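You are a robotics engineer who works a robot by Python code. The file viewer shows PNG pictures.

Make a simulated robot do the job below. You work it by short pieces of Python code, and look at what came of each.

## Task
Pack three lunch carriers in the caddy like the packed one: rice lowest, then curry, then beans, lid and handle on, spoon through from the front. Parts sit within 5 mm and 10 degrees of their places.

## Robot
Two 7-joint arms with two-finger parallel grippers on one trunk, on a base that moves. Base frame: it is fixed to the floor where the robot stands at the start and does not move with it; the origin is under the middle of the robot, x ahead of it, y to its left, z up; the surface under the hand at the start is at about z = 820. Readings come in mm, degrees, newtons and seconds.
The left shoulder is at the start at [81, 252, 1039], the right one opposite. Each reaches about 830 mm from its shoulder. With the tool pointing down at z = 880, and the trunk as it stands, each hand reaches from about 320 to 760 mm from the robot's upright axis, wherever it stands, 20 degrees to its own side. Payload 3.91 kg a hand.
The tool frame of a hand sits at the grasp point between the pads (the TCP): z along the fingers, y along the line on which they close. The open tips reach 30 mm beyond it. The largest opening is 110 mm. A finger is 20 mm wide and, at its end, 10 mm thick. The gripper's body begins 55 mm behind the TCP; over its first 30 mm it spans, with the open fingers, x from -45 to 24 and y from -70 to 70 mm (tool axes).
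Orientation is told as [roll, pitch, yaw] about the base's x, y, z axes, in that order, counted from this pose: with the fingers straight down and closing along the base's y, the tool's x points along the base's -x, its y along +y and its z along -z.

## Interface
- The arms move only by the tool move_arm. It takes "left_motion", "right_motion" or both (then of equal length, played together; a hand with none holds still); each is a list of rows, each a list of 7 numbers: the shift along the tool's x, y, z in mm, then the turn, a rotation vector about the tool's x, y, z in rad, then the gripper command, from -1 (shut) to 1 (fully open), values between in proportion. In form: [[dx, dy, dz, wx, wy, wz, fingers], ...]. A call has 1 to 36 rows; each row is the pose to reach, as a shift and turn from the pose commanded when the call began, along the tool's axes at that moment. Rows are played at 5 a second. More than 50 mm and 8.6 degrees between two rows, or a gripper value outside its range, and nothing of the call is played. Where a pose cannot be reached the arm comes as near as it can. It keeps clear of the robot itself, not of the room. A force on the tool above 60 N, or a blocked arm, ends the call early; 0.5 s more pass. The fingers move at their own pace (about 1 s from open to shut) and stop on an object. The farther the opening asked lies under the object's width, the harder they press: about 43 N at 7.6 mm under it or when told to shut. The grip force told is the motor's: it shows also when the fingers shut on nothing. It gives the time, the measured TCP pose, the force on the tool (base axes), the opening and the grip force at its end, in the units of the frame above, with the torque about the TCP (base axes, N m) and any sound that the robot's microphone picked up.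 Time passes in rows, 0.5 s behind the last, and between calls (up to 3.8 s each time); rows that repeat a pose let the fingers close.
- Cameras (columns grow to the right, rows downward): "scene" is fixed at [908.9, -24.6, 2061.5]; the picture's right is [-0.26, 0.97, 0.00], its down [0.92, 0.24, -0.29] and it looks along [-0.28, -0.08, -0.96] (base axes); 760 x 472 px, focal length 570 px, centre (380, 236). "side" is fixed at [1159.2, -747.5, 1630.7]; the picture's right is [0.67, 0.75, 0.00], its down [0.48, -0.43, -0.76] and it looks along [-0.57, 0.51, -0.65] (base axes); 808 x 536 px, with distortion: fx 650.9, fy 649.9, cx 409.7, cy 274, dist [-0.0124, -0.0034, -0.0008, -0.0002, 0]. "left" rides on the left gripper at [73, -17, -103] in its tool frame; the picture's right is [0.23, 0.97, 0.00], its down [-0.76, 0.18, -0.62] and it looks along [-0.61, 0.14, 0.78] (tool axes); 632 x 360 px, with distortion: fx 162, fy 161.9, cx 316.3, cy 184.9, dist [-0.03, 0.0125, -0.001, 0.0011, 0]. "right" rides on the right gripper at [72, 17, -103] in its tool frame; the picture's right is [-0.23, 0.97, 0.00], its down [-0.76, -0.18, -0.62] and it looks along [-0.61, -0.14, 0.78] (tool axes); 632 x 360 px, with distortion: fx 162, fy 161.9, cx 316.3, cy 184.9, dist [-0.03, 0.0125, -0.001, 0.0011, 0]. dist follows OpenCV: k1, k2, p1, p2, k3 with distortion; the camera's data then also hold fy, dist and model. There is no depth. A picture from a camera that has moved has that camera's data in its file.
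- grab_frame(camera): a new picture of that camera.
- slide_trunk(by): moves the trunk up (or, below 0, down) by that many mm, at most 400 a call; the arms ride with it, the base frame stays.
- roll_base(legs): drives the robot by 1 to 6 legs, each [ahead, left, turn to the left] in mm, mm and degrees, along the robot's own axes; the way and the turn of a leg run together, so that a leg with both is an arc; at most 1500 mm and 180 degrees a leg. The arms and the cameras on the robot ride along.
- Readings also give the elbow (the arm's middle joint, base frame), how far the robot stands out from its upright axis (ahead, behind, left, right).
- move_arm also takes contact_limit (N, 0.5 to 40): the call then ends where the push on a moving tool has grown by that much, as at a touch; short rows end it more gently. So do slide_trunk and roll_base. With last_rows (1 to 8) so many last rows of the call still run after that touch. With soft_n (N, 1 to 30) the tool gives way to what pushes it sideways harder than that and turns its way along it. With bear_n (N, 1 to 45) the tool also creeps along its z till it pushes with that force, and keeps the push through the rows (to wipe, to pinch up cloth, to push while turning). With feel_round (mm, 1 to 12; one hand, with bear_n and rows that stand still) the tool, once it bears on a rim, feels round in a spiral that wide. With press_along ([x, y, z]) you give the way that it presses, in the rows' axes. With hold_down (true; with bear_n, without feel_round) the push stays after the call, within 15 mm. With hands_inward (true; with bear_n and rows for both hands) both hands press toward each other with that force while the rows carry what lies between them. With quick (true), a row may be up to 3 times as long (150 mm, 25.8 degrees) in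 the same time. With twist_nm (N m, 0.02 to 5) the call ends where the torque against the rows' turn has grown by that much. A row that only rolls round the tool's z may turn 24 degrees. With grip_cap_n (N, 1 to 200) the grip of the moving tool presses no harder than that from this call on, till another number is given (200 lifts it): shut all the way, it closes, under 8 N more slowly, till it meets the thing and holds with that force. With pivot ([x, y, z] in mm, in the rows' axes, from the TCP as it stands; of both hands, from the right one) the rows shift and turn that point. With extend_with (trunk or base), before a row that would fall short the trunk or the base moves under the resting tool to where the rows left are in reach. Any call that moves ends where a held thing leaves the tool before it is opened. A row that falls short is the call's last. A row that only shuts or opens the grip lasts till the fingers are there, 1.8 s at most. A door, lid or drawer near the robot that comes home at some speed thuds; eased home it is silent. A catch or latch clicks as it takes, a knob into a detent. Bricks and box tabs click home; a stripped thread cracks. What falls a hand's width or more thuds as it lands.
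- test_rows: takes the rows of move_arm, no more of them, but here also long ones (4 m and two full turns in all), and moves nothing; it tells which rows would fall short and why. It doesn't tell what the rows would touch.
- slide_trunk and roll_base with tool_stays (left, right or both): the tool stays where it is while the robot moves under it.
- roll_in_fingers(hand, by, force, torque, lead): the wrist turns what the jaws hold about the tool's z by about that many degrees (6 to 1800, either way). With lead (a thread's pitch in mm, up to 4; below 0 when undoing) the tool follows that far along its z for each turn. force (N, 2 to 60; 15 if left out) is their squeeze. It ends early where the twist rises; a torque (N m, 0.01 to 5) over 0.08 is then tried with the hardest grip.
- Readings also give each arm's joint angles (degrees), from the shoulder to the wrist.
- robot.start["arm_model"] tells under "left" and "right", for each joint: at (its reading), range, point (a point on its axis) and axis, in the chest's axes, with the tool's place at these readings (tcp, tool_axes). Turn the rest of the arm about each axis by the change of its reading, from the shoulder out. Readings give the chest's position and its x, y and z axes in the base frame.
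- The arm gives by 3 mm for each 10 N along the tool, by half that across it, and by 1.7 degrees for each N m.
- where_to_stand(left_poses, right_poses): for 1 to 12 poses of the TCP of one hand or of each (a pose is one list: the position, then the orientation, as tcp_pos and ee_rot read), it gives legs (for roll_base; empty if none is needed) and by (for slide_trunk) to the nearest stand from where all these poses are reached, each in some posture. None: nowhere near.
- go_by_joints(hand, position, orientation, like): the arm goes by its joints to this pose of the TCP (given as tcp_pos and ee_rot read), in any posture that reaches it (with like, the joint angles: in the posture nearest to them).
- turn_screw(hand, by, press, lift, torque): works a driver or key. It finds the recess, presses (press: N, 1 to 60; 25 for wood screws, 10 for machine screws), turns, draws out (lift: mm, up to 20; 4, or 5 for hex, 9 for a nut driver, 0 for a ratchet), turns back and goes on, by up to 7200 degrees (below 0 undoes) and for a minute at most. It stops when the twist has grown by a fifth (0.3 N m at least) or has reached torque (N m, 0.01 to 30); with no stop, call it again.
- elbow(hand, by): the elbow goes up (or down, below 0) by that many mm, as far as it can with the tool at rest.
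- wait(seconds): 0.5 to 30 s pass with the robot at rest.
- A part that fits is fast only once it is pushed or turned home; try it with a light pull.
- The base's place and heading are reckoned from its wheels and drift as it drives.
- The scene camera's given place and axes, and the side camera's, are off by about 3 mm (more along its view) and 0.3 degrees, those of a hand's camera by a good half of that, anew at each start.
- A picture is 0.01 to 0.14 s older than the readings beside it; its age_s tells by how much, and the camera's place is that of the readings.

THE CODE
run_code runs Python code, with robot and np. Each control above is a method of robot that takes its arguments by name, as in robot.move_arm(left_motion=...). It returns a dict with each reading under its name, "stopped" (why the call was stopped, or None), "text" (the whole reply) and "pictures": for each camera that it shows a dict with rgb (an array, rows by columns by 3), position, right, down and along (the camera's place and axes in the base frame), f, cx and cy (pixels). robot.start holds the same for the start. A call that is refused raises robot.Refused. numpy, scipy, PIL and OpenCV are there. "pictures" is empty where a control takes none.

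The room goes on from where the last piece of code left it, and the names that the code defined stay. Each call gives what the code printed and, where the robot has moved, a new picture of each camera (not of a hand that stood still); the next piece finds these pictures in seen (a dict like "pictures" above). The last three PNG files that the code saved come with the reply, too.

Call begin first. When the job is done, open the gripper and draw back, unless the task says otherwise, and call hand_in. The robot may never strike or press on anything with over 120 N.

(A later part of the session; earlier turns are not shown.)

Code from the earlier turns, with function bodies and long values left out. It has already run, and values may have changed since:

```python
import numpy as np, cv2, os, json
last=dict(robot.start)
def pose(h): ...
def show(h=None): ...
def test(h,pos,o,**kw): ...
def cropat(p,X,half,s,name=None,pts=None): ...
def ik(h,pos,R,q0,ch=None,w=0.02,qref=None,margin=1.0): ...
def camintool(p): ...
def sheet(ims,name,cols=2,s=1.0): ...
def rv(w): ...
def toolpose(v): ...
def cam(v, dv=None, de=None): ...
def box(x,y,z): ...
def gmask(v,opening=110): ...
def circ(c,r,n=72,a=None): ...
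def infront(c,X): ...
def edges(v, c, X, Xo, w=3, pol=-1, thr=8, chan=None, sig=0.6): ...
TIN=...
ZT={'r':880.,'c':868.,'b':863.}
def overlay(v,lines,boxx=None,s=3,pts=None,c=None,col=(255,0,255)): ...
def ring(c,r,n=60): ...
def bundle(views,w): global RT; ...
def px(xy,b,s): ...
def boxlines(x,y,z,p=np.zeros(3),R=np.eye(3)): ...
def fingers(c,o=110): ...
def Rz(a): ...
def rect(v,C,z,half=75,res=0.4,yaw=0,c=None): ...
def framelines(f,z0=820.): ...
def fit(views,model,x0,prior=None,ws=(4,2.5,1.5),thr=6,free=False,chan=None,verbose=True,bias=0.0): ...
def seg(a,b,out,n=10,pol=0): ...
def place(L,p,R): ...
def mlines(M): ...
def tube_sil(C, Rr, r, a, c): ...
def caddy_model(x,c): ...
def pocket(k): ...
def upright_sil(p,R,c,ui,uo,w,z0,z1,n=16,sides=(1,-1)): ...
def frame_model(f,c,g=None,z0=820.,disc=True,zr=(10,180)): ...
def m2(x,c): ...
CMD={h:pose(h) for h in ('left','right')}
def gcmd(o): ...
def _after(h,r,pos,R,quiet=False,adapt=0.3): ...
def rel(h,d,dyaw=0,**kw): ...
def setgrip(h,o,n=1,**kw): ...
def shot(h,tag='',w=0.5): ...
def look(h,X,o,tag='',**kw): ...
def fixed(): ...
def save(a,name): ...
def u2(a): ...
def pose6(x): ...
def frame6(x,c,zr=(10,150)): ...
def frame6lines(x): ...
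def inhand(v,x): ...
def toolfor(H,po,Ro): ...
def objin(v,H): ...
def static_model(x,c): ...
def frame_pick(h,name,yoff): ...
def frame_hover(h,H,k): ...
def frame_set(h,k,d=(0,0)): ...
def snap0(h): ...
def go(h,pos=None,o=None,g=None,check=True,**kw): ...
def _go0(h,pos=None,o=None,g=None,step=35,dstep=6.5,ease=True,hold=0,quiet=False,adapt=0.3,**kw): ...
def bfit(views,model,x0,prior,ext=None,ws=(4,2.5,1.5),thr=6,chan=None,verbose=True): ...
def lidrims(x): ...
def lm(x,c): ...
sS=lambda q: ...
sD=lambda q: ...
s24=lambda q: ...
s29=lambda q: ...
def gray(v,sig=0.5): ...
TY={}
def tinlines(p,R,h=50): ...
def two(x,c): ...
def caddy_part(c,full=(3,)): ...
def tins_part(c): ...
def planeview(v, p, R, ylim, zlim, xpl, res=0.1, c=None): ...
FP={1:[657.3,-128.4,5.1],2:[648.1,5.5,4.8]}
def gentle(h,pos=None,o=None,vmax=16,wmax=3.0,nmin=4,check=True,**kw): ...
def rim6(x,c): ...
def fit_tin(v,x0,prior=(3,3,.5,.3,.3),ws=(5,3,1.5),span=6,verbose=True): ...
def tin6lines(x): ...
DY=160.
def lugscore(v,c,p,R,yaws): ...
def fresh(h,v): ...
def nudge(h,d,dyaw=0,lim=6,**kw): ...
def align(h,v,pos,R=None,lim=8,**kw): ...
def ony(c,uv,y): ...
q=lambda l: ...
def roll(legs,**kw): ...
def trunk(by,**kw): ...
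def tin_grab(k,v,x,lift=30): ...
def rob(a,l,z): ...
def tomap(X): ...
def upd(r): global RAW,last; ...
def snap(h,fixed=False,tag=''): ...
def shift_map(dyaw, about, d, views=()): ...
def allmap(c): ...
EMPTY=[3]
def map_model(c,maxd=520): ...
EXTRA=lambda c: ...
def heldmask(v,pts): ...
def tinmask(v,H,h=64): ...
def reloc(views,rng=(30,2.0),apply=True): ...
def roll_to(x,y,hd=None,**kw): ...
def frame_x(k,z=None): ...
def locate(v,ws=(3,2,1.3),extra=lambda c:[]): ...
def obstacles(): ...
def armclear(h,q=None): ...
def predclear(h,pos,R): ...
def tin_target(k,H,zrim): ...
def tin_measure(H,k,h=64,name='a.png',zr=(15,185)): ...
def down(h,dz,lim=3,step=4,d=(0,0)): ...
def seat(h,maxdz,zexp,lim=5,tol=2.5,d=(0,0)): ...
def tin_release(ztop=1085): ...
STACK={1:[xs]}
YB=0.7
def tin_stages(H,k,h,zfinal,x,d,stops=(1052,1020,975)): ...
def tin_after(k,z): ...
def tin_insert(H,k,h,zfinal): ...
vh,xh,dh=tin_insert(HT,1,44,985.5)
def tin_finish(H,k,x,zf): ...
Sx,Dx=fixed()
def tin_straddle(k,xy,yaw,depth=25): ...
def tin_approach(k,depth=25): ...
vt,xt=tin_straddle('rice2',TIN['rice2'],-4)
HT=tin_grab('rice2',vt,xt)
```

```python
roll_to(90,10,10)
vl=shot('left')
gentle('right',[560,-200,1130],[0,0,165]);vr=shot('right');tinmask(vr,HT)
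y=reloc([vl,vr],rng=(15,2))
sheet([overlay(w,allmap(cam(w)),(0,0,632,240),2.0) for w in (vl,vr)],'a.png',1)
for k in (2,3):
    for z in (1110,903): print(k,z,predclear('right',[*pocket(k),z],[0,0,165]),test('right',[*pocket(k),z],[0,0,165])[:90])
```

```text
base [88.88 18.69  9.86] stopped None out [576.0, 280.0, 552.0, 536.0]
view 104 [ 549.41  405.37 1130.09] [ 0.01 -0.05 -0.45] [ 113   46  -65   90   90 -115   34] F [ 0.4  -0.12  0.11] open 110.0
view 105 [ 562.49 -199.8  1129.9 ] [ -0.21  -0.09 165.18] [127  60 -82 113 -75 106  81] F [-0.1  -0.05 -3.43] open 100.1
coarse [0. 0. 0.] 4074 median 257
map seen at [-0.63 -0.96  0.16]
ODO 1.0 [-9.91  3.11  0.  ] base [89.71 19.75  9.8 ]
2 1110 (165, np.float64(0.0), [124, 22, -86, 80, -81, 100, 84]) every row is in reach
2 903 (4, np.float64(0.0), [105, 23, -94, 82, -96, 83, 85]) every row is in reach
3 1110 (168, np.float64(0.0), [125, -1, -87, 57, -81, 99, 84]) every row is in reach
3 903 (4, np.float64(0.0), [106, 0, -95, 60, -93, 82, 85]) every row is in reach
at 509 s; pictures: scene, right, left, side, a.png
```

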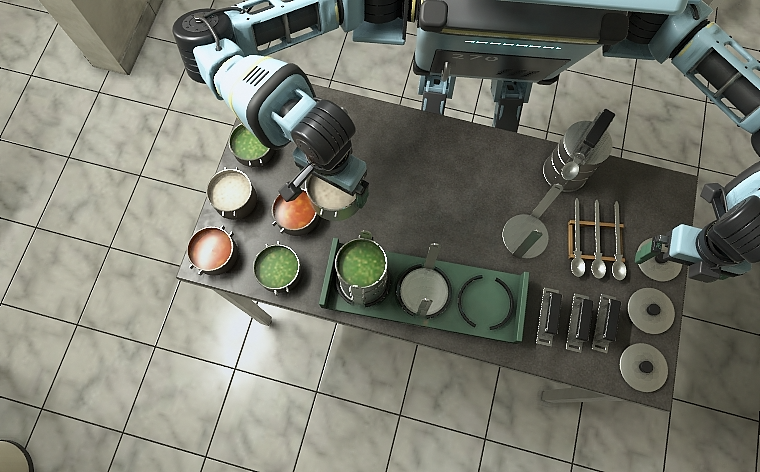

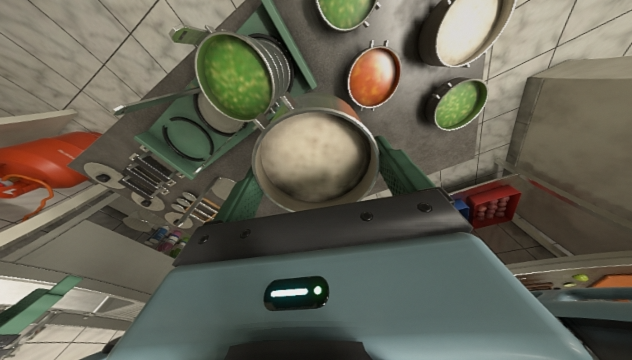

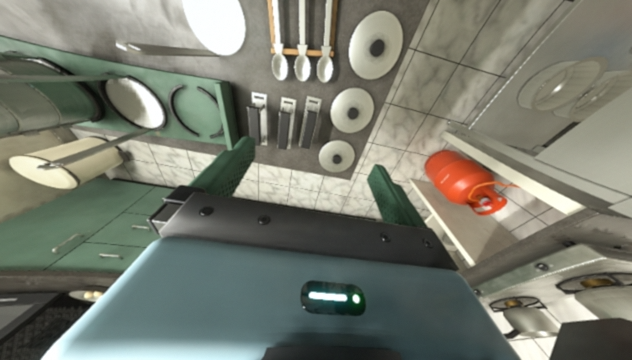

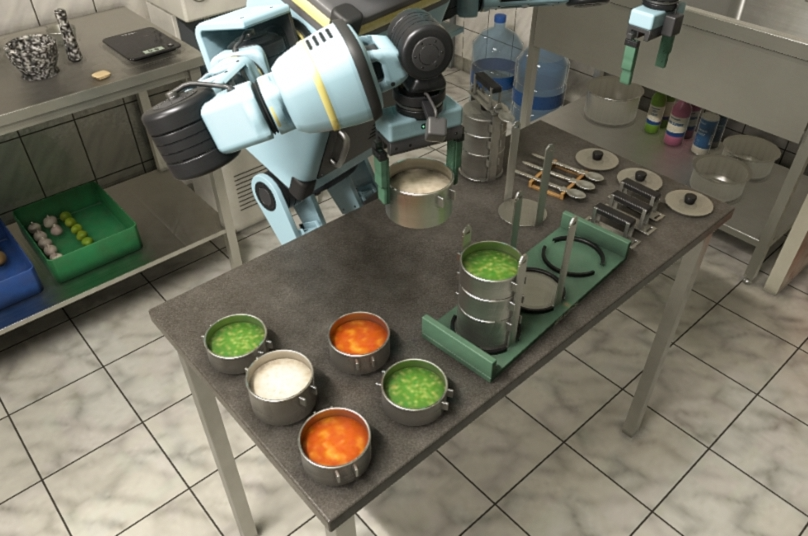

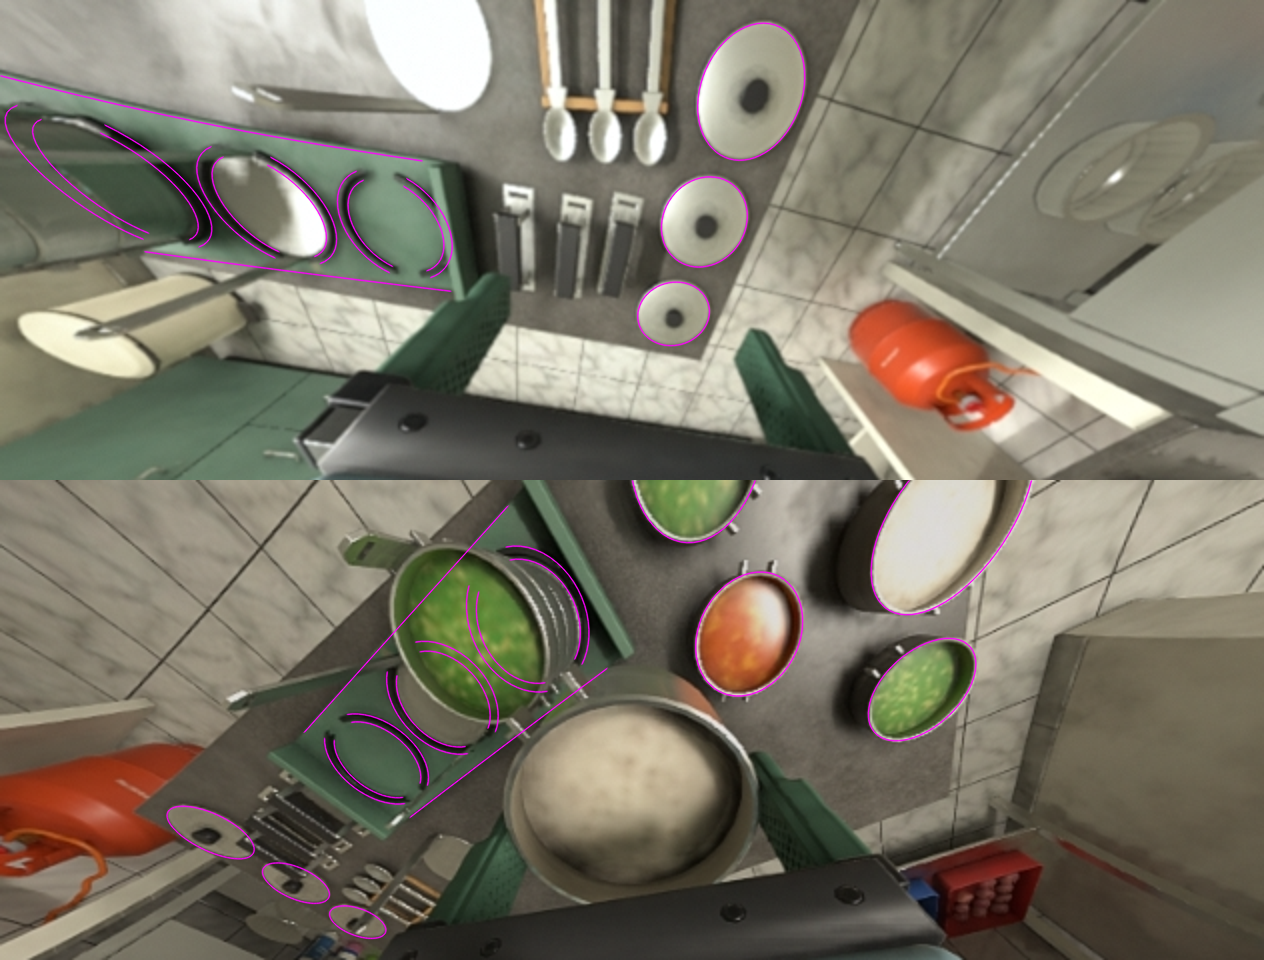

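```python
def EXTRA(c):
    L=[]
    for k,S in STACK.items():
        if k!=WORK[0] and k not in LIDDED and np.linalg.norm(c['position']-S[-1][:3])<330: L.append((circ(S[-1][:3],50.3,48),circ(S[-1][:3],51.3,48),-1))
    return L
WORK=[2];LIDDED=set()
def elbow(h,by):
    r=upd(robot.elbow(hand=h,by=by));print('elbow',r[h+'_elbow'],np.round(r[h+'_joint angles']),r['stopped'],pose(h)[0]-CMD[h][0]);return r
p,R=toolfor(HT,[FP[2][0],FP[2][1],1120],Rz(FP[2][2]-YB));gentle('right',p,R,vmax=13)
print(last['right_elbow']);elbow('right',70)
print(predclear('right',*toolfor(HT,[FP[2][0],FP[2][1],901],Rz(FP[2][2]))))
```

```text
[ 509.82 -263.25 1247.4 ]
elbow [ 485.03 -258.38 1312.9 ] [ 141.   20. -109.   79.  -62.   86.   79.] None [ 0.44  1.44 -0.8 ]
(32, np.float64(0.0), [122, 19, -119, 83, -77, 66, 83])
at 517 s; pictures: scene, right, side
```

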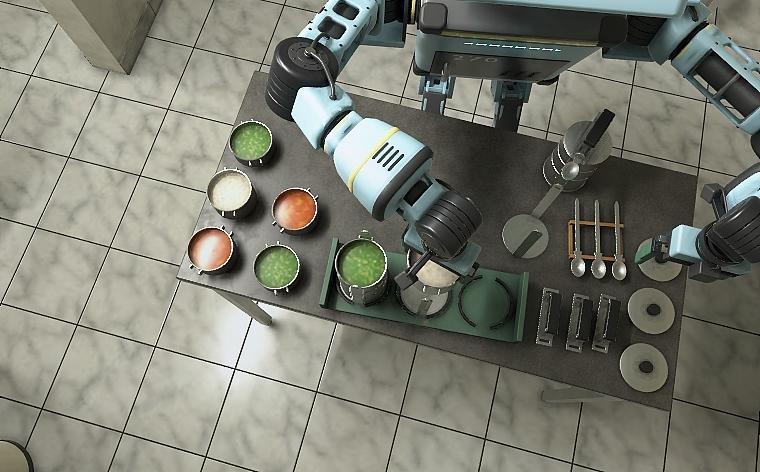

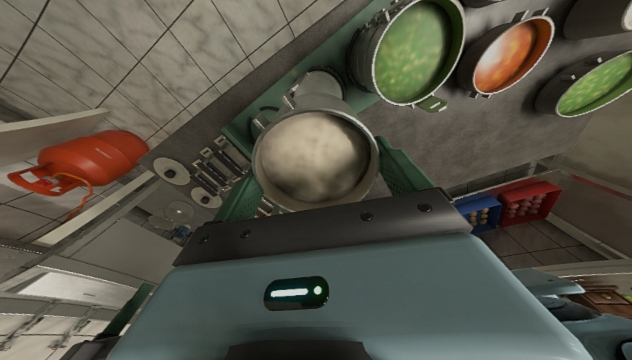

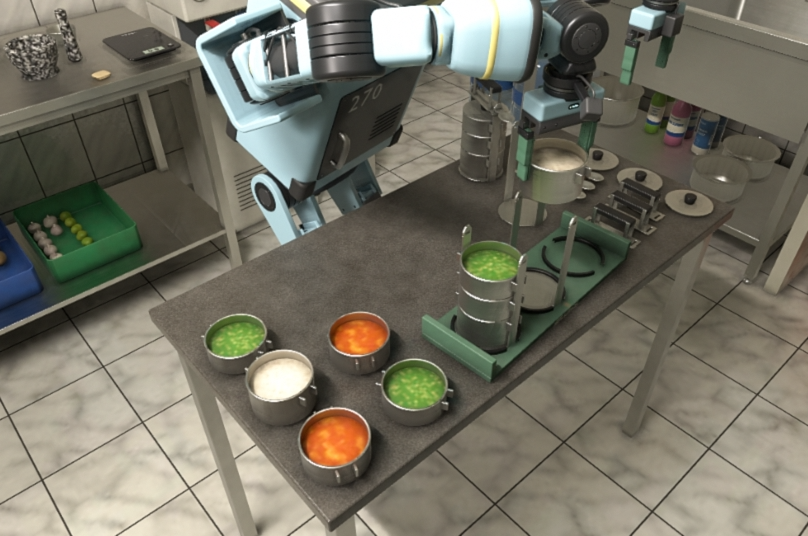

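```python
import inspect
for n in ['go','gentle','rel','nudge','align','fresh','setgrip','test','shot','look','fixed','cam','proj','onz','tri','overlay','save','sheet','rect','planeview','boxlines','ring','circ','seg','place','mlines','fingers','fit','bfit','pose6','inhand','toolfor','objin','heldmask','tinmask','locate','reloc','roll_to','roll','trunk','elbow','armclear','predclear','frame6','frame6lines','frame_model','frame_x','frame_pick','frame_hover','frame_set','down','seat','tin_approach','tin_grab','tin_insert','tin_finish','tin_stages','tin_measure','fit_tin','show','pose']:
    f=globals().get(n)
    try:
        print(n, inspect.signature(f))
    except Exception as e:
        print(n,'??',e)
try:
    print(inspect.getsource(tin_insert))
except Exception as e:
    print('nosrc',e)
show('right'); show('left')
print(WORK, EMPTY, STACK, FP)
```

```text
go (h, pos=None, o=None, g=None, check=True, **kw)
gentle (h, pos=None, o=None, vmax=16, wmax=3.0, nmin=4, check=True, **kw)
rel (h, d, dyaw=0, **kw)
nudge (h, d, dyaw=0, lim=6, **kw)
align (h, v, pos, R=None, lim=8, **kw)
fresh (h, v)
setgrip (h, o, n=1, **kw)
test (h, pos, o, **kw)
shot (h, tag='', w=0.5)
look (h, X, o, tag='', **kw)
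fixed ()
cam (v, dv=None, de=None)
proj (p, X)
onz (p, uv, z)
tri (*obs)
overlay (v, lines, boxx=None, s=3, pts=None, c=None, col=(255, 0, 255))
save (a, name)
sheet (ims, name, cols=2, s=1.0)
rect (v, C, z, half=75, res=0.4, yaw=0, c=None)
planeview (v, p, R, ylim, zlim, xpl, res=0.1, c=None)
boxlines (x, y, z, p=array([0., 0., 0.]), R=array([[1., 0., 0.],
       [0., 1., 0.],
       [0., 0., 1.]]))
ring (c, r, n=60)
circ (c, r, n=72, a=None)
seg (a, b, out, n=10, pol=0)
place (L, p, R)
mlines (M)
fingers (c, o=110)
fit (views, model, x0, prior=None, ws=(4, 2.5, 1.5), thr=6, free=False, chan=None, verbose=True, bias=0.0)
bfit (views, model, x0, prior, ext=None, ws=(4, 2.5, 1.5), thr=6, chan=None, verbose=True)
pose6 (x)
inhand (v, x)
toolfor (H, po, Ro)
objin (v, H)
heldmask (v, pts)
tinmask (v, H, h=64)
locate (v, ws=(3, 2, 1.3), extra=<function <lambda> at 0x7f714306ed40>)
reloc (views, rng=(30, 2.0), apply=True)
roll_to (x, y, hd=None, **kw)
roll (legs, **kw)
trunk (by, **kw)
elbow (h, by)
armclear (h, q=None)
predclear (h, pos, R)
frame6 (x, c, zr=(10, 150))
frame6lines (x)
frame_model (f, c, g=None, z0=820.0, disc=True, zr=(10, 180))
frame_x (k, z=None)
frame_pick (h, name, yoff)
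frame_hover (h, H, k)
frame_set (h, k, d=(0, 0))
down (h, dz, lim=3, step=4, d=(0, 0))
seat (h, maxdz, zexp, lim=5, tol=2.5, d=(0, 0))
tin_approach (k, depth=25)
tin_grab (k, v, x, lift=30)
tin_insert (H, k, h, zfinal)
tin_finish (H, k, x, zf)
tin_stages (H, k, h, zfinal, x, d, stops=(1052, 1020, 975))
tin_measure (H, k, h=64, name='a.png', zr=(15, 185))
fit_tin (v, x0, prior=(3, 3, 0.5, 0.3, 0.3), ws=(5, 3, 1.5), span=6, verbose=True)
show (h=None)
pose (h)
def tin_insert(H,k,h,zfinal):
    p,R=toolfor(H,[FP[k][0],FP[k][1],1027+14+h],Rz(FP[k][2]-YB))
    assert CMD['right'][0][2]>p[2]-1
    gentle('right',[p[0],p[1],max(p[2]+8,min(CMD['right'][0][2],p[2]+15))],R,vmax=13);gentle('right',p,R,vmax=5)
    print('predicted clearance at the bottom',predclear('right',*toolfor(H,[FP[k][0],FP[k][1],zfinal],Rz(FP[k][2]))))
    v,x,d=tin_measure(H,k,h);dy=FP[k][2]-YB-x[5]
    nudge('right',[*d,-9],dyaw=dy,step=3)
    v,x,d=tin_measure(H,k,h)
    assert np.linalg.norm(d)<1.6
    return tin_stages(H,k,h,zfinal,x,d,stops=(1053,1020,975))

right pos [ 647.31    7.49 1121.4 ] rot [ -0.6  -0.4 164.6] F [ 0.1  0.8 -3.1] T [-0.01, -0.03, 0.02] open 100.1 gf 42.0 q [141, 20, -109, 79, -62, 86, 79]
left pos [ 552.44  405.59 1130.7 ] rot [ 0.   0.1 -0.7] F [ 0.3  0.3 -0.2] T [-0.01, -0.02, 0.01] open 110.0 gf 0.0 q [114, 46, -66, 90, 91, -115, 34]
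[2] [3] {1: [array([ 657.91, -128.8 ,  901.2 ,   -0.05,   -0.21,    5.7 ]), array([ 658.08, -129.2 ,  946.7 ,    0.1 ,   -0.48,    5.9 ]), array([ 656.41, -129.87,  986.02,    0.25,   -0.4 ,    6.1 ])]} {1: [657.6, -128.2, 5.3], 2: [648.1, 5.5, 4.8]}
at 517 s; pictures: none, as the robot has not moved
```

```python
vh,xh,dh=tin_insert(HT,2,64,901)
print(xh,dh)
```

```text
predicted clearance at the bottom (32, np.float64(0.0), [122, 19, -119, 83, -77, 66, 83])
view 106 [ 647.64    7.08 1106.26] [ -0.58  -0.41 164.54] [ 140   21 -110   80  -63   85   80] F [-0.03  0.22 -3.32] open 100.1
located dv [-0.03  0.1   0.4  -0.02  0.02  0.1 ] n 80 q 0.10
tin [ 648.83    6.89 1104.39    0.05   -0.14] n 23 q 0.06 yaw 4.2 score [83. 71.  0.  0.] [4.  4.3 1.3 1.3]
frame - tin [-0.73 -1.39] yaw 0.6 rim z 1104.4 clear 200
view 107 [ 647.82    6.12 1097.07] [ -0.62  -0.38 164.53] [ 139   21 -110   81  -64   84   80] F [-0.36 -0.3  -3.5 ] open 100.1
located dv [-0.53  0.06  0.37 -0.05  0.09  0.12] n 85 q 0.12
tin [ 648.51    5.89 1095.34    0.17   -0.06] n 23 q 0.05 yaw 4.2 score [92. 75.  0.  0.] [3.91 4.41 1.31 1.31]
frame - tin [-0.41 -0.39] yaw 0.59 rim z 1095.3 clear 192
down 42.33906111910437 ok [ 646.22    7.07 1055.6 ] F [ 0.7 -0.1 -4.1] T [0.04, 0.01, -0.02]
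view 108 [ 646.01    6.16 1055.3 ] [ -0.59  -0.36 164.56] [ 137   21 -113   84  -66   79   81] F [ 0.13  0.26 -3.59] open 100.1
located dv [-0.07 -0.19  0.04 -0.01  0.06  0.13] n 84 q 0.09
tin [ 647.17    5.71 1053.24    0.18   -0.12] n 24 q 0.05 yaw 4.1 score [91. 72.  0.  0.] [3.85 4.25 1.35 1.35]
frame - tin [ 0.93 -0.21] yaw 0.65 rim z 1053.2 clear 160
down 33.24270367186136 ok [ 646.46    4.38 1021.5 ] F [-0.6  0.5 -3.8] T [-0.01, 0.02, 0.0]
view 109 [ 646.48    4.6  1021.6 ] [ -0.59  -0.42 164.57] [ 134   21 -114   85  -68   76   82] F [-0.2   0.69 -3.77] open 100.1
located dv [ 0.2  -0.05  0.15 -0.   -0.02  0.13] n 97 q 0.15
tin [ 647.91    4.28 1019.55    0.14   -0.14] n 20 q 0.04 yaw 4.3 score [24. 85.  0.  0.] [4.06 4.36 1.36 1.36]
frame - tin [0.19 1.22] yaw 0.54 rim z 1019.5 clear 133
down 44.548587035265314 ok [644.16   4.73 977.  ] F [ 0.4  0.8 -3.2] T [0.01, 0.03, 0.01]
view 110 [644.99   5.11 977.36] [ -0.6   -0.34 164.49] [ 130   21 -116   86  -71   72   83] F [-0.05  0.42 -3.74] open 100.1
located dv [ 0.75 -0.11 -0.65 -0.01  0.07  0.17] n 74 q 0.18
tin [646.96   4.71 974.61   0.22  -0.07] n 20 q 0.05 yaw 4.2 score [14. 92.  0.  0.] [3.92 4.32 1.32 1.32]
frame - tin [1.14 0.79] yaw 0.58 rim z 974.6 clear 96
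down 59.61280098776035 ok [648.65   5.41 918.4 ] F [-0.1  0.4 -3.4] T [0.01, 0.04, -0.03]
view 111 [648.7    5.32 917.96] [ -0.58  -0.39 164.51] [ 124   20 -118   84  -75   67   84] F [-0.08  0.08 -3.45] open 100.1
located dv [ 0.25 -0.5  -1.3   0.01  0.06  0.13] n 55 q 0.23
tin [650.16   4.58 914.41   0.24  -0.05] n 21 q 0.08 yaw 4.1 score [61. 96.  0.  0.] [3.9 4.3 1.3 1.3]
frame - tin [-2.06  0.92] yaw 0.7 rim z 914.4 clear 43
[650.16   4.58 914.41   0.23  -0.07   4.1 ] [-2.06  0.92]
at 534 s; pictures: scene, right, side, a.png, b.png, c.png
```

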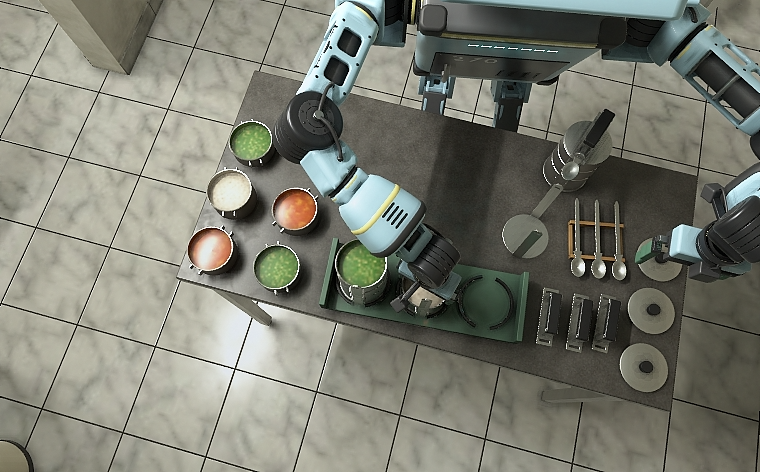

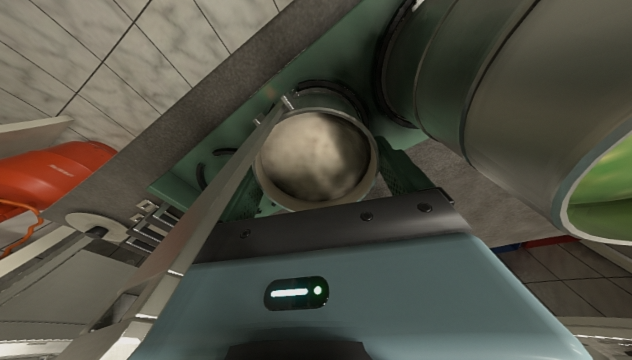

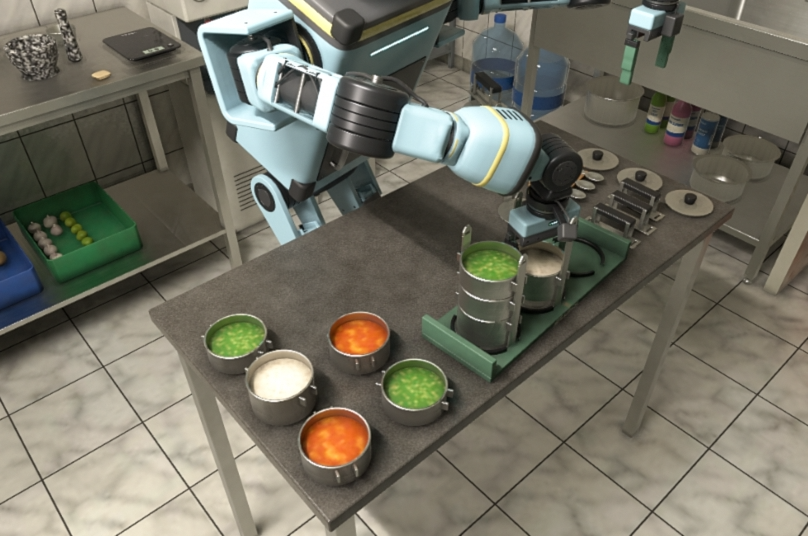

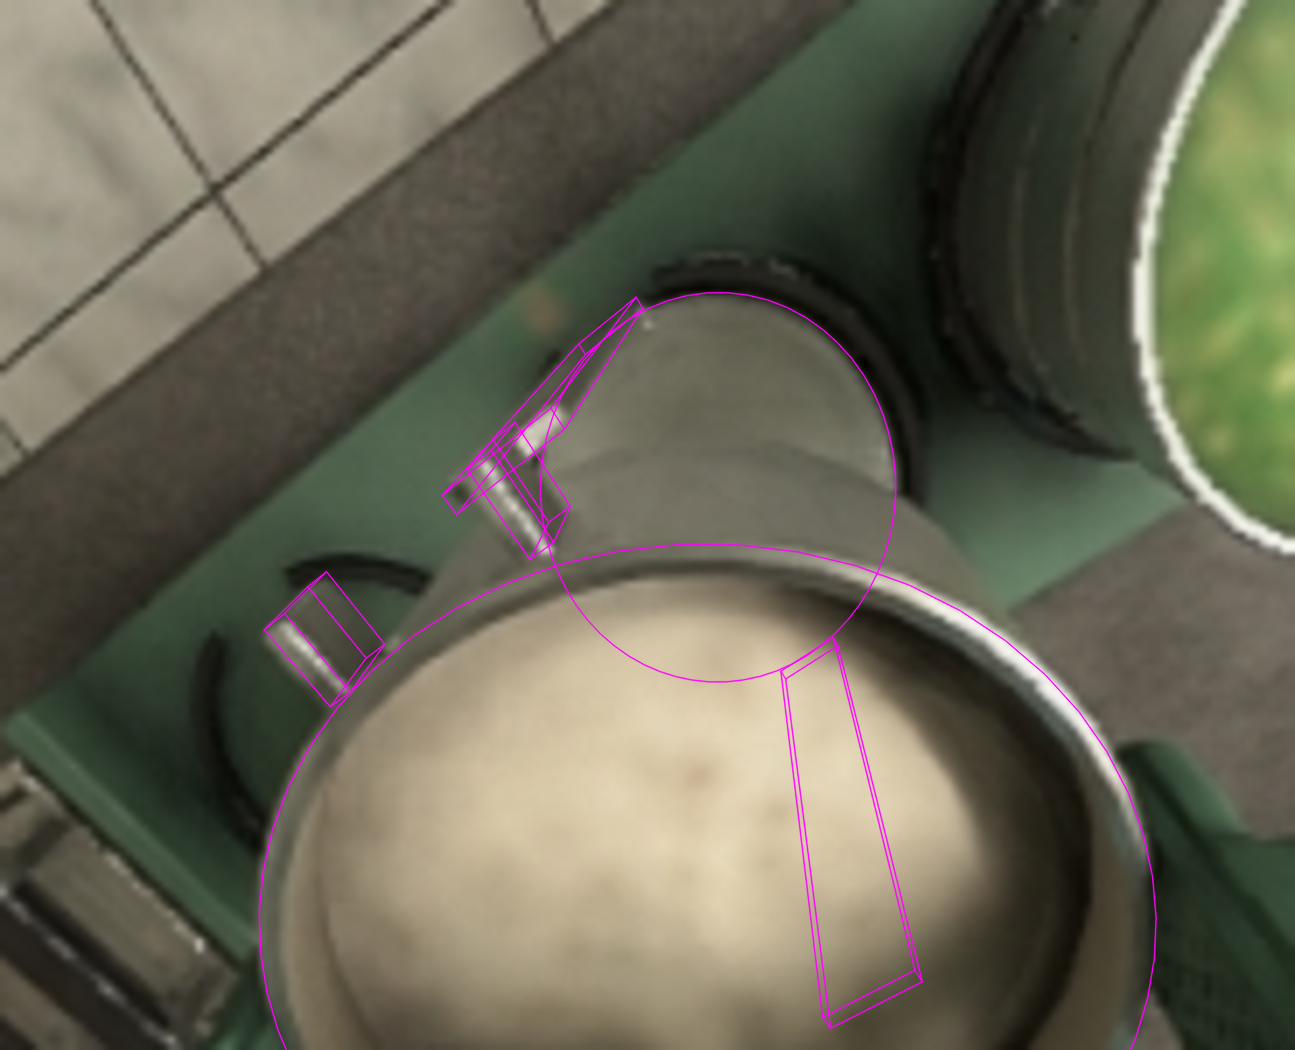

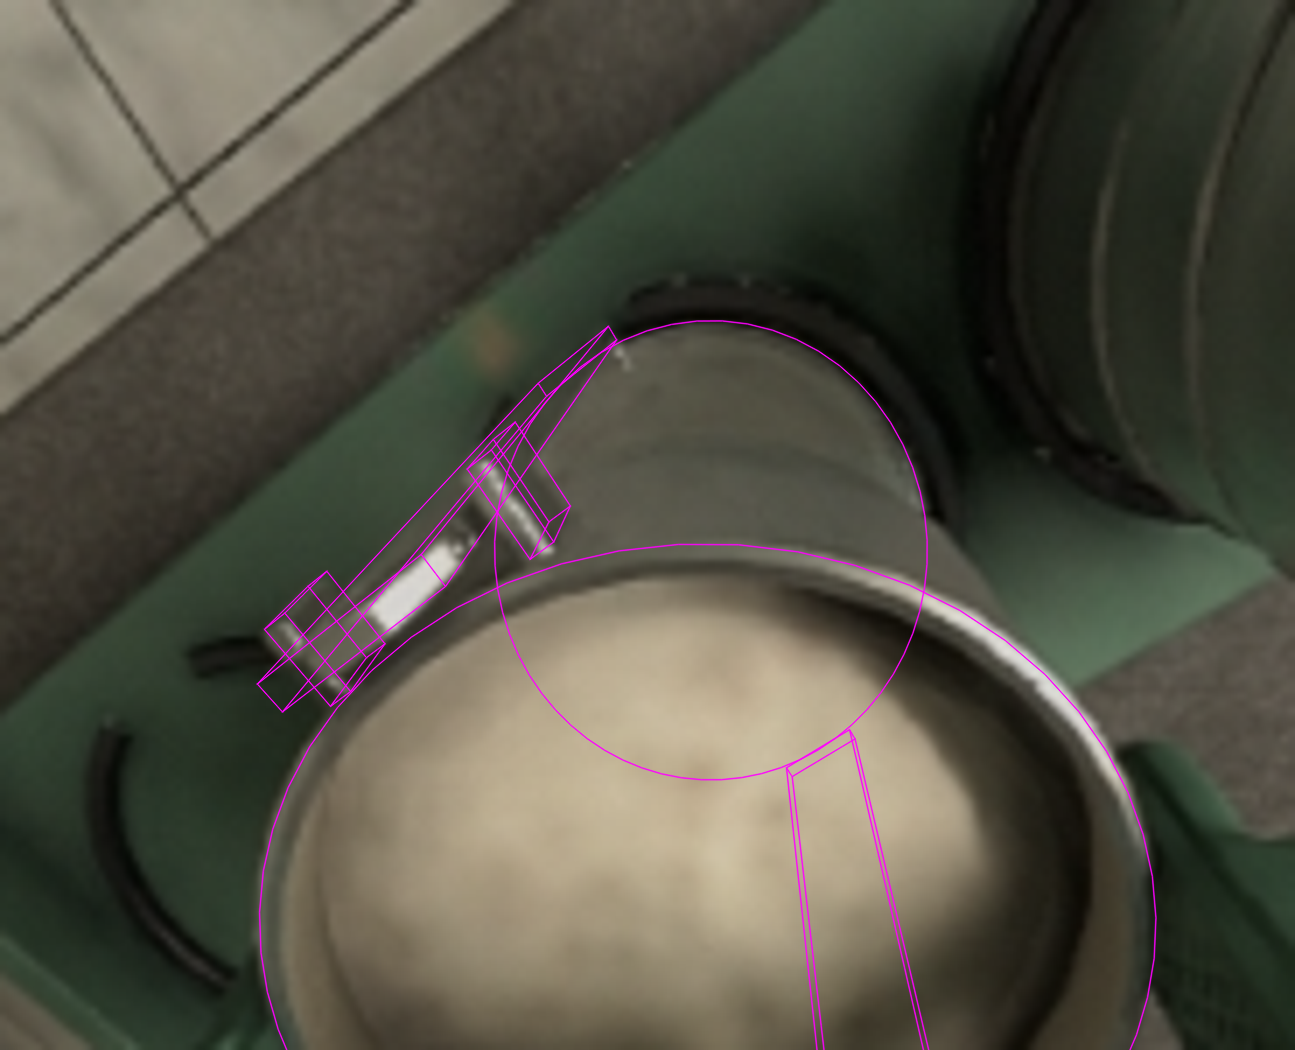

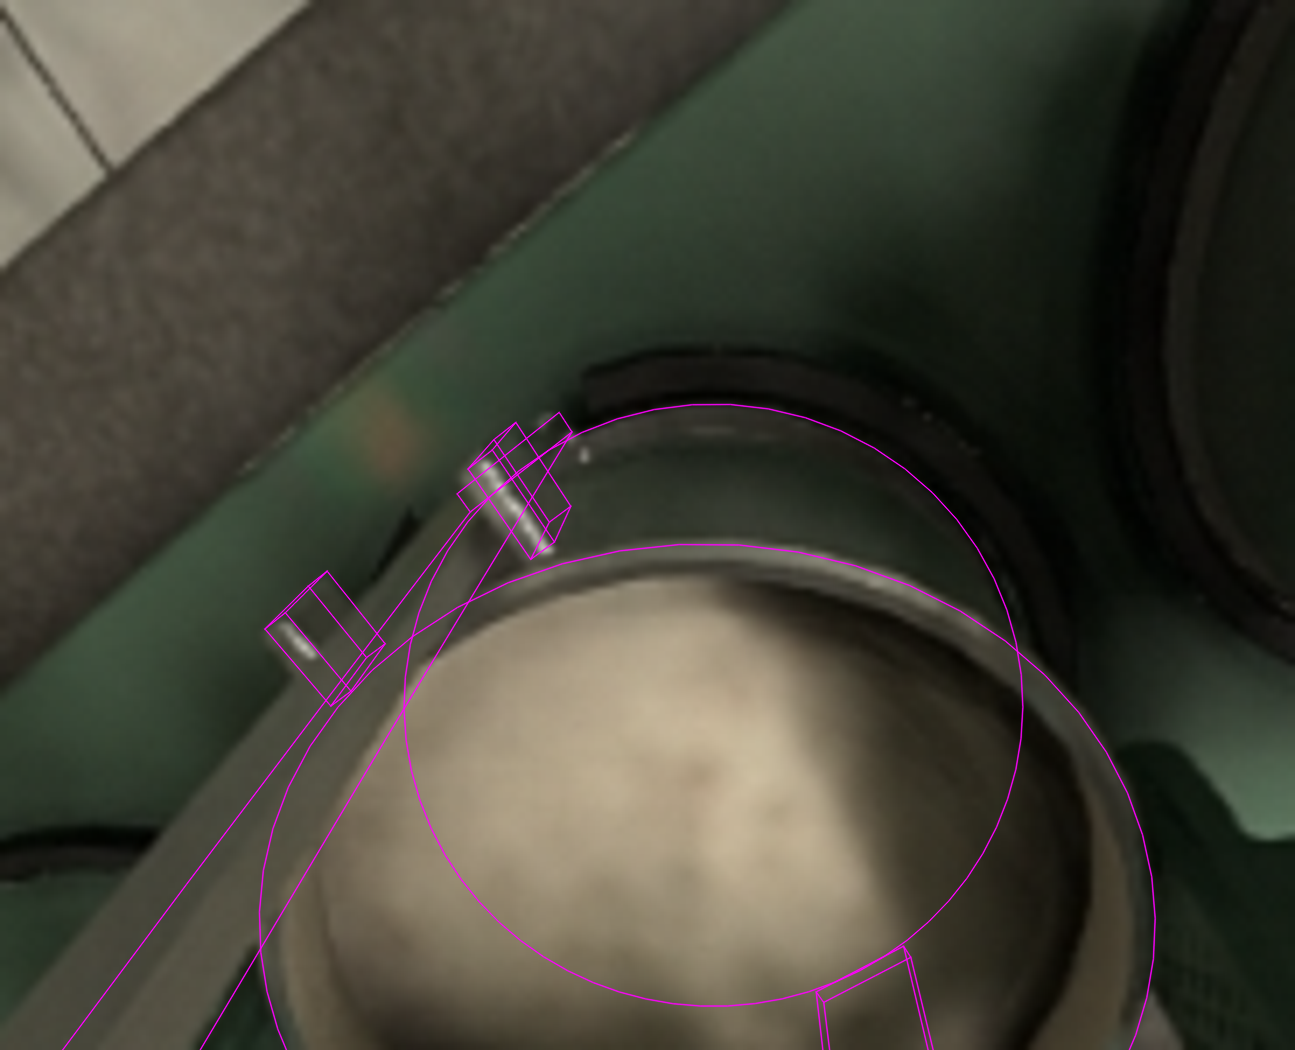

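```python
xs=tin_finish(HT,2,xh,901)
print(xs, STACK)
```

```text
down 19.40666190456841 TOUCH [645.52   6.76 903.4 ] F [-0.3 -0.2 -2.4] T [-0.04, -0.03, -0.02]
rest at z 903.4 (expected 903.2) mean F [-0.18, 0.53, -2.21] T [-0.02, 0.02, -0.01]
right pos [646.45   5.17 902.8 ] rot [ -0.4  -0.4 164.5] F [ 0.5 -0.3 -0.6] T [0.0, 0.03, 0.01] open 110.0 gf 0.3 q [124, 19, -120, 84, -76, 65, 84]
view 112 [ 646.68    6.85 1084.84] [ -0.39  -0.35 164.51] [ 140   21 -112   82  -63   82   80] F [-0.38 -0.27 -0.02] open 110.0
located dv [-0.05 -0.06  0.74 -0.02  0.07  0.14] n 167 q 0.13
tin [647.04   5.9  901.06   0.04  -0.2 ] n 67 q 0.15 yaw 5.2 score [14. 86.  7. 72.] [4.1 4.5 7.3 5.9]
[647.04   5.9  901.06   0.02  -0.2    5.2 ] {1: [array([ 657.91, -128.8 ,  901.2 ,   -0.05,   -0.21,    5.7 ]), array([ 658.08, -129.2 ,  946.7 ,    0.1 ,   -0.48,    5.9 ]), array([ 656.41, -129.87,  986.02,    0.25,   -0.4 ,    6.1 ])], 2: [array([647.04,   5.9 , 901.06,   0.02,  -0.2 ,   5.2 ])]}
at 548 s; pictures: scene, right, side, c.png
```

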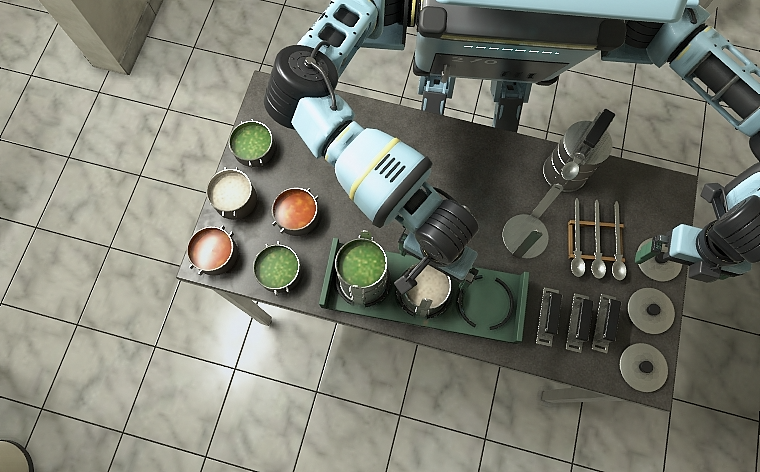

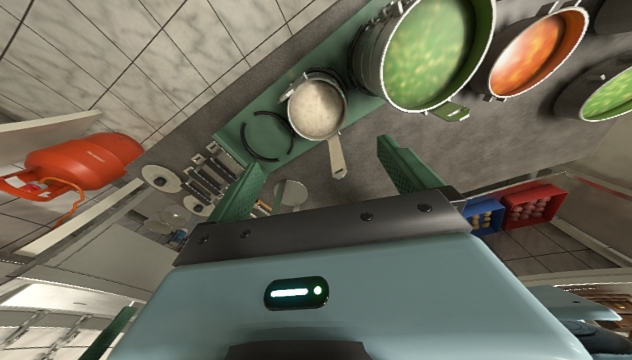

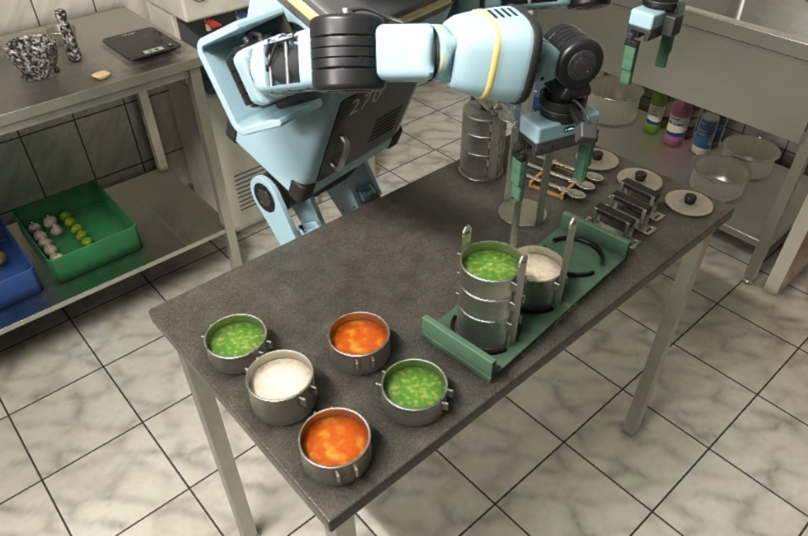

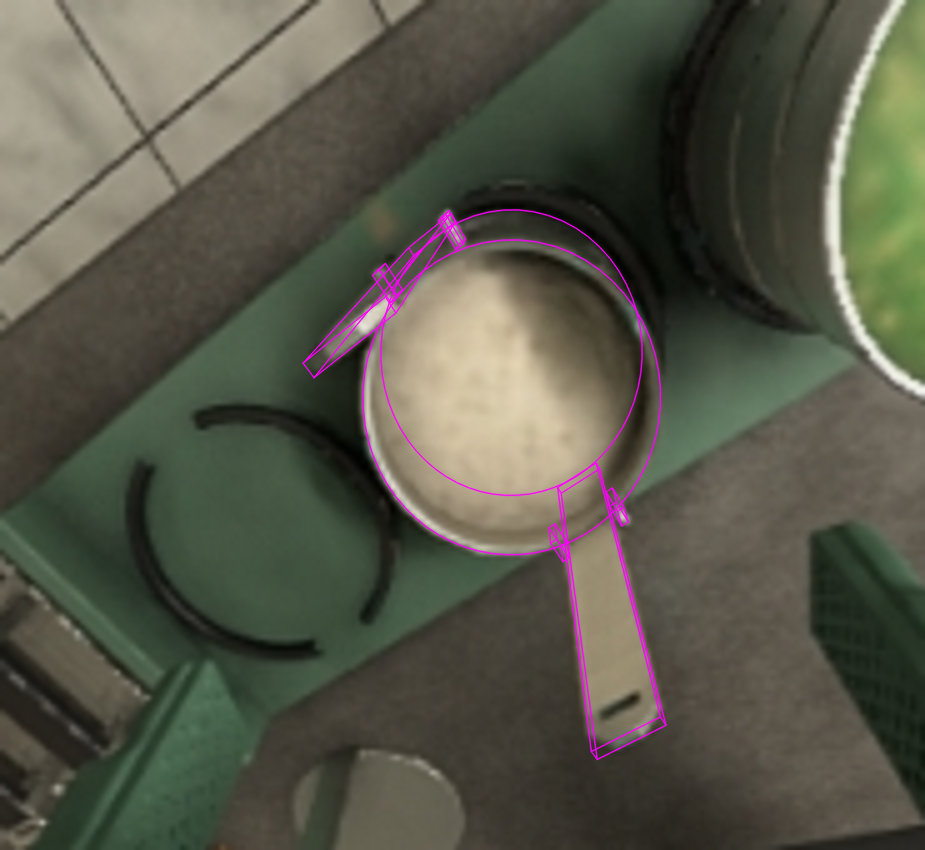

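```python
def near_tin(name):
    C=np.array(TIN[name]);o=[0,0,TY[name]+DY]
    p0=CMD['right'][0]
    if p0[2]<1105: go('right',[p0[0],p0[1],1110],CMD['right'][1])
    print('pred',predclear('right',[*C,1110],o),predclear('right',[*C,ZT[name[0]]+5],o))
    go('right',[*C,1110],o,g=1.0)
    go('right',[*C,985],o,g=1.0)
    print('clear',armclear('right'),predclear('right',[*C,ZT[name[0]]+5],o))
near_tin('cur2')
vt,xt=tin_approach('cur2')
```

```text
pred (281, np.float64(0.0), [153, 77, -111, 115, -75, 103, 96]) (143, np.float64(0.0), [130, 76, -128, 117, -97, 69, 98])
clear 190.40890478881303 (143, np.float64(0.0), [126, 76, -125, 116, -97, 69, 98])
view 113 [ 547.11 -318.8   929.13] [  0.29  -0.19 131.84] [ 131   80 -120  119  -93   78   97] F [ 0.02 -0.23  0.22] open 110.0
tin [ 547.98 -316.95  868.69    0.19    0.02] n 78 q 0.07 yaw -28.8 score [97. 96. 18.  7.] [-28.95 -28.65 -28.55 -27.75]
align by [  0.87   1.85 -25.02] [ 0.05 -0.35 -0.34]
view 114 [ 549.39 -315.5   904.27] [ -0.23   0.01 131.27] [ 128   78 -121  118  -95   74   98] F [ 0.23  0.42 -0.11] open 110.0
tin [ 548.48 -315.72  868.62    0.18    0.05] n 83 q 0.10 yaw -29.1 score [ 99. 106.  -1.  11.] [-29.2 -29.  -27.9 -29.4]
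view 115 [ 547.54 -317.    872.56] [ -0.16  -0.02 131.33] [ 123   77 -122  116  -98   69   98] F [-0.22 -0.03  0.05] open 110.0
tin [ 547.63 -315.56  868.69    0.06   -0.09] n 37 q 0.17 yaw -29.0 score [77. 93.  0.  0.] [-29.1 -29.  -34.5 -34.5]
tool - tin [-0.08 -1.44  3.87]
at 559 s; pictures: scene, right, side, a.png, b.png
```

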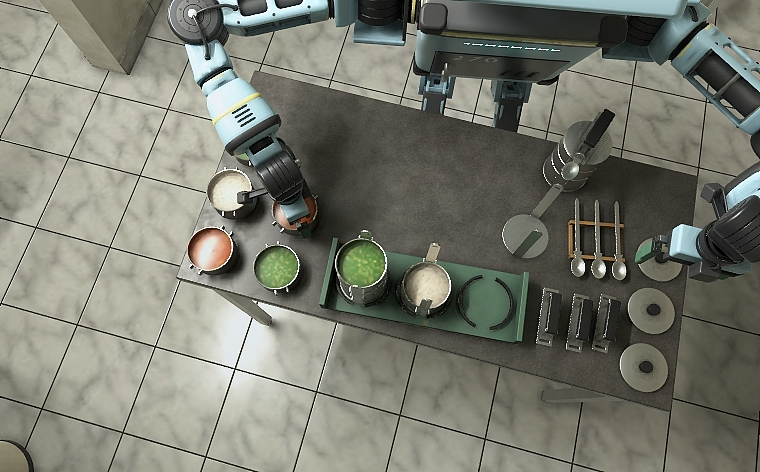

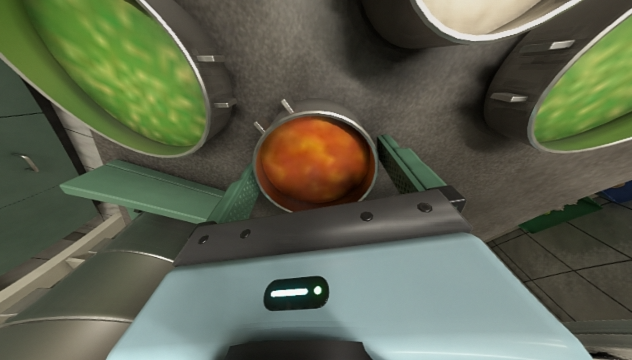

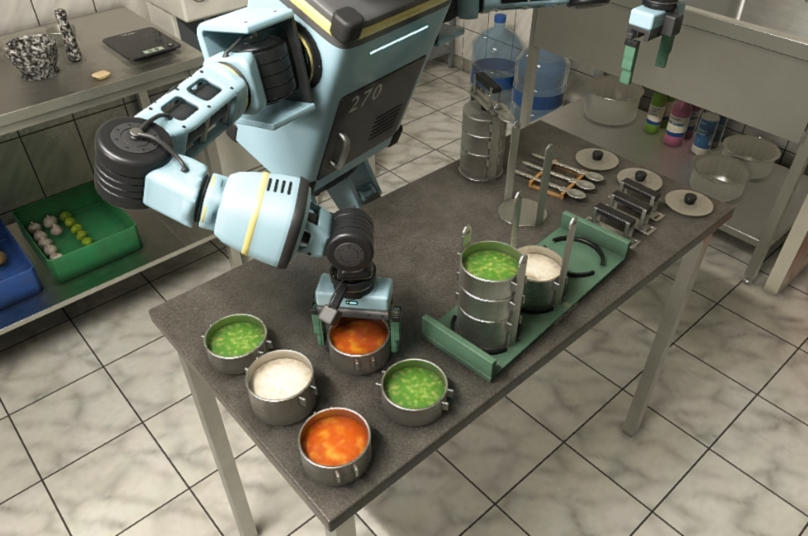

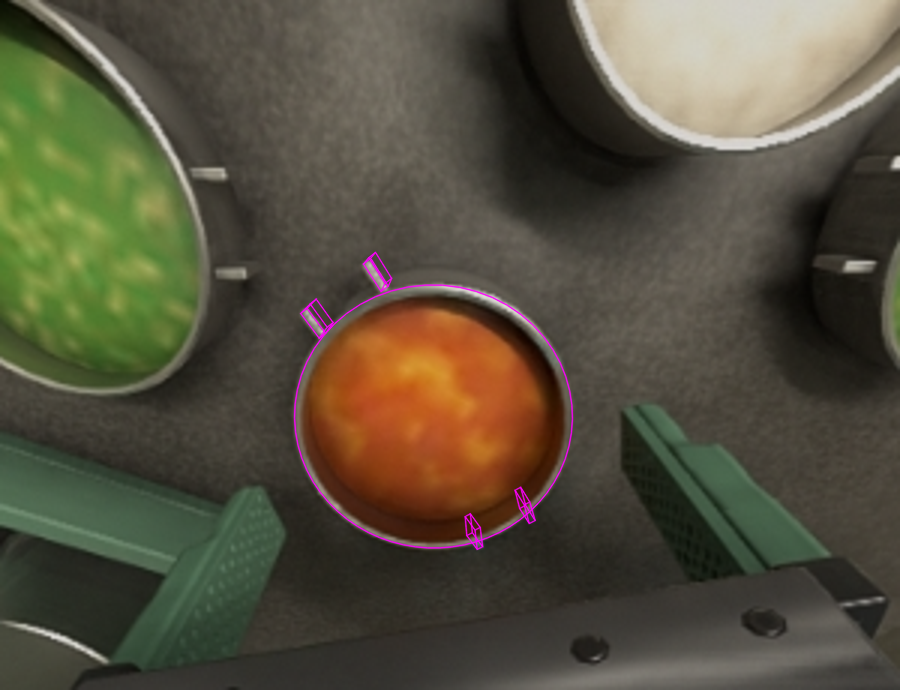

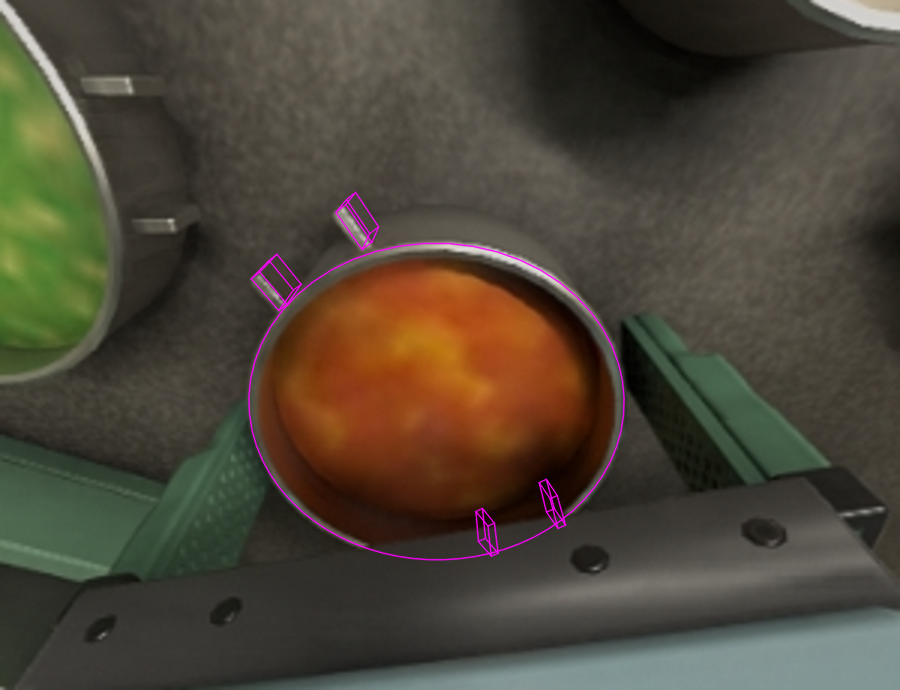

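```python
HT=tin_grab('cur2',vt,xt)
def carry(H,k,h,z=1120):
    p0=CMD['right'][0]
    gentle('right',[p0[0],p0[1],z],CMD['right'][1])
    assert last['right_tcp_pos'][2]>z-6
    p,R=toolfor(H,[FP[k][0],FP[k][1],1027+14+h],Rz(FP[k][2]-YB))
    gentle('right',[p[0],p[1],z],R)
    show('right')
    print('pred at bottom',predclear('right',*toolfor(H,[FP[k][0],FP[k][1],{64:901,50:946,44:985.5}[h]],Rz(FP[k][2]))))
carry(HT,2,50)
```

```text
right pos [ 547.53 -315.3   871.6 ] rot [ -0.2   0.1 131.3] F [-0.5  0.2 -0.3] T [-0.01, 0.03, 0.02] open 100.1 gf 41.8 q [123, 77, -122, 116, -98, 69, 99]
view 116 [ 548.66 -315.61  903.2 ] [ -0.23   0.04 131.28] [ 126   78 -119  118  -96   74   98] F [-0.36  0.31 -2.75] open 100.1
tin [ 549.11 -315.9   899.92   -0.02   -0.36] n 32 q 0.07 yaw -29.2 score [ 91. 102.   0.   0.] [-29.4 -29.  -35.  -35. ]
H [ 0.51 -0.14  3.27] [  0.05  -0.21 160.48]
right pos [ 548.44 -315.49  903.2 ] rot [ -0.2   0.1 131.3] F [ 0.9 -0.3 -3. ] T [0.03, 0.01, -0.03] open 100.1 gf 41.0 q [126, 78, -119, 118, -96, 74, 98]
right pos [ 650.15    5.44 1118.9 ] rot [  0.1  -0.3 164.3] F [-0.3  0.6 -2.6] T [0.0, -0.01, 0.01] open 100.1 gf 41.4 q [135, 22, -100, 78, -70, 93, 81]
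pred at bottom (62, np.float64(0.0), [121, 23, -107, 85, -81, 77, 84])
at 575 s; pictures: scene, right, side, c.png
```

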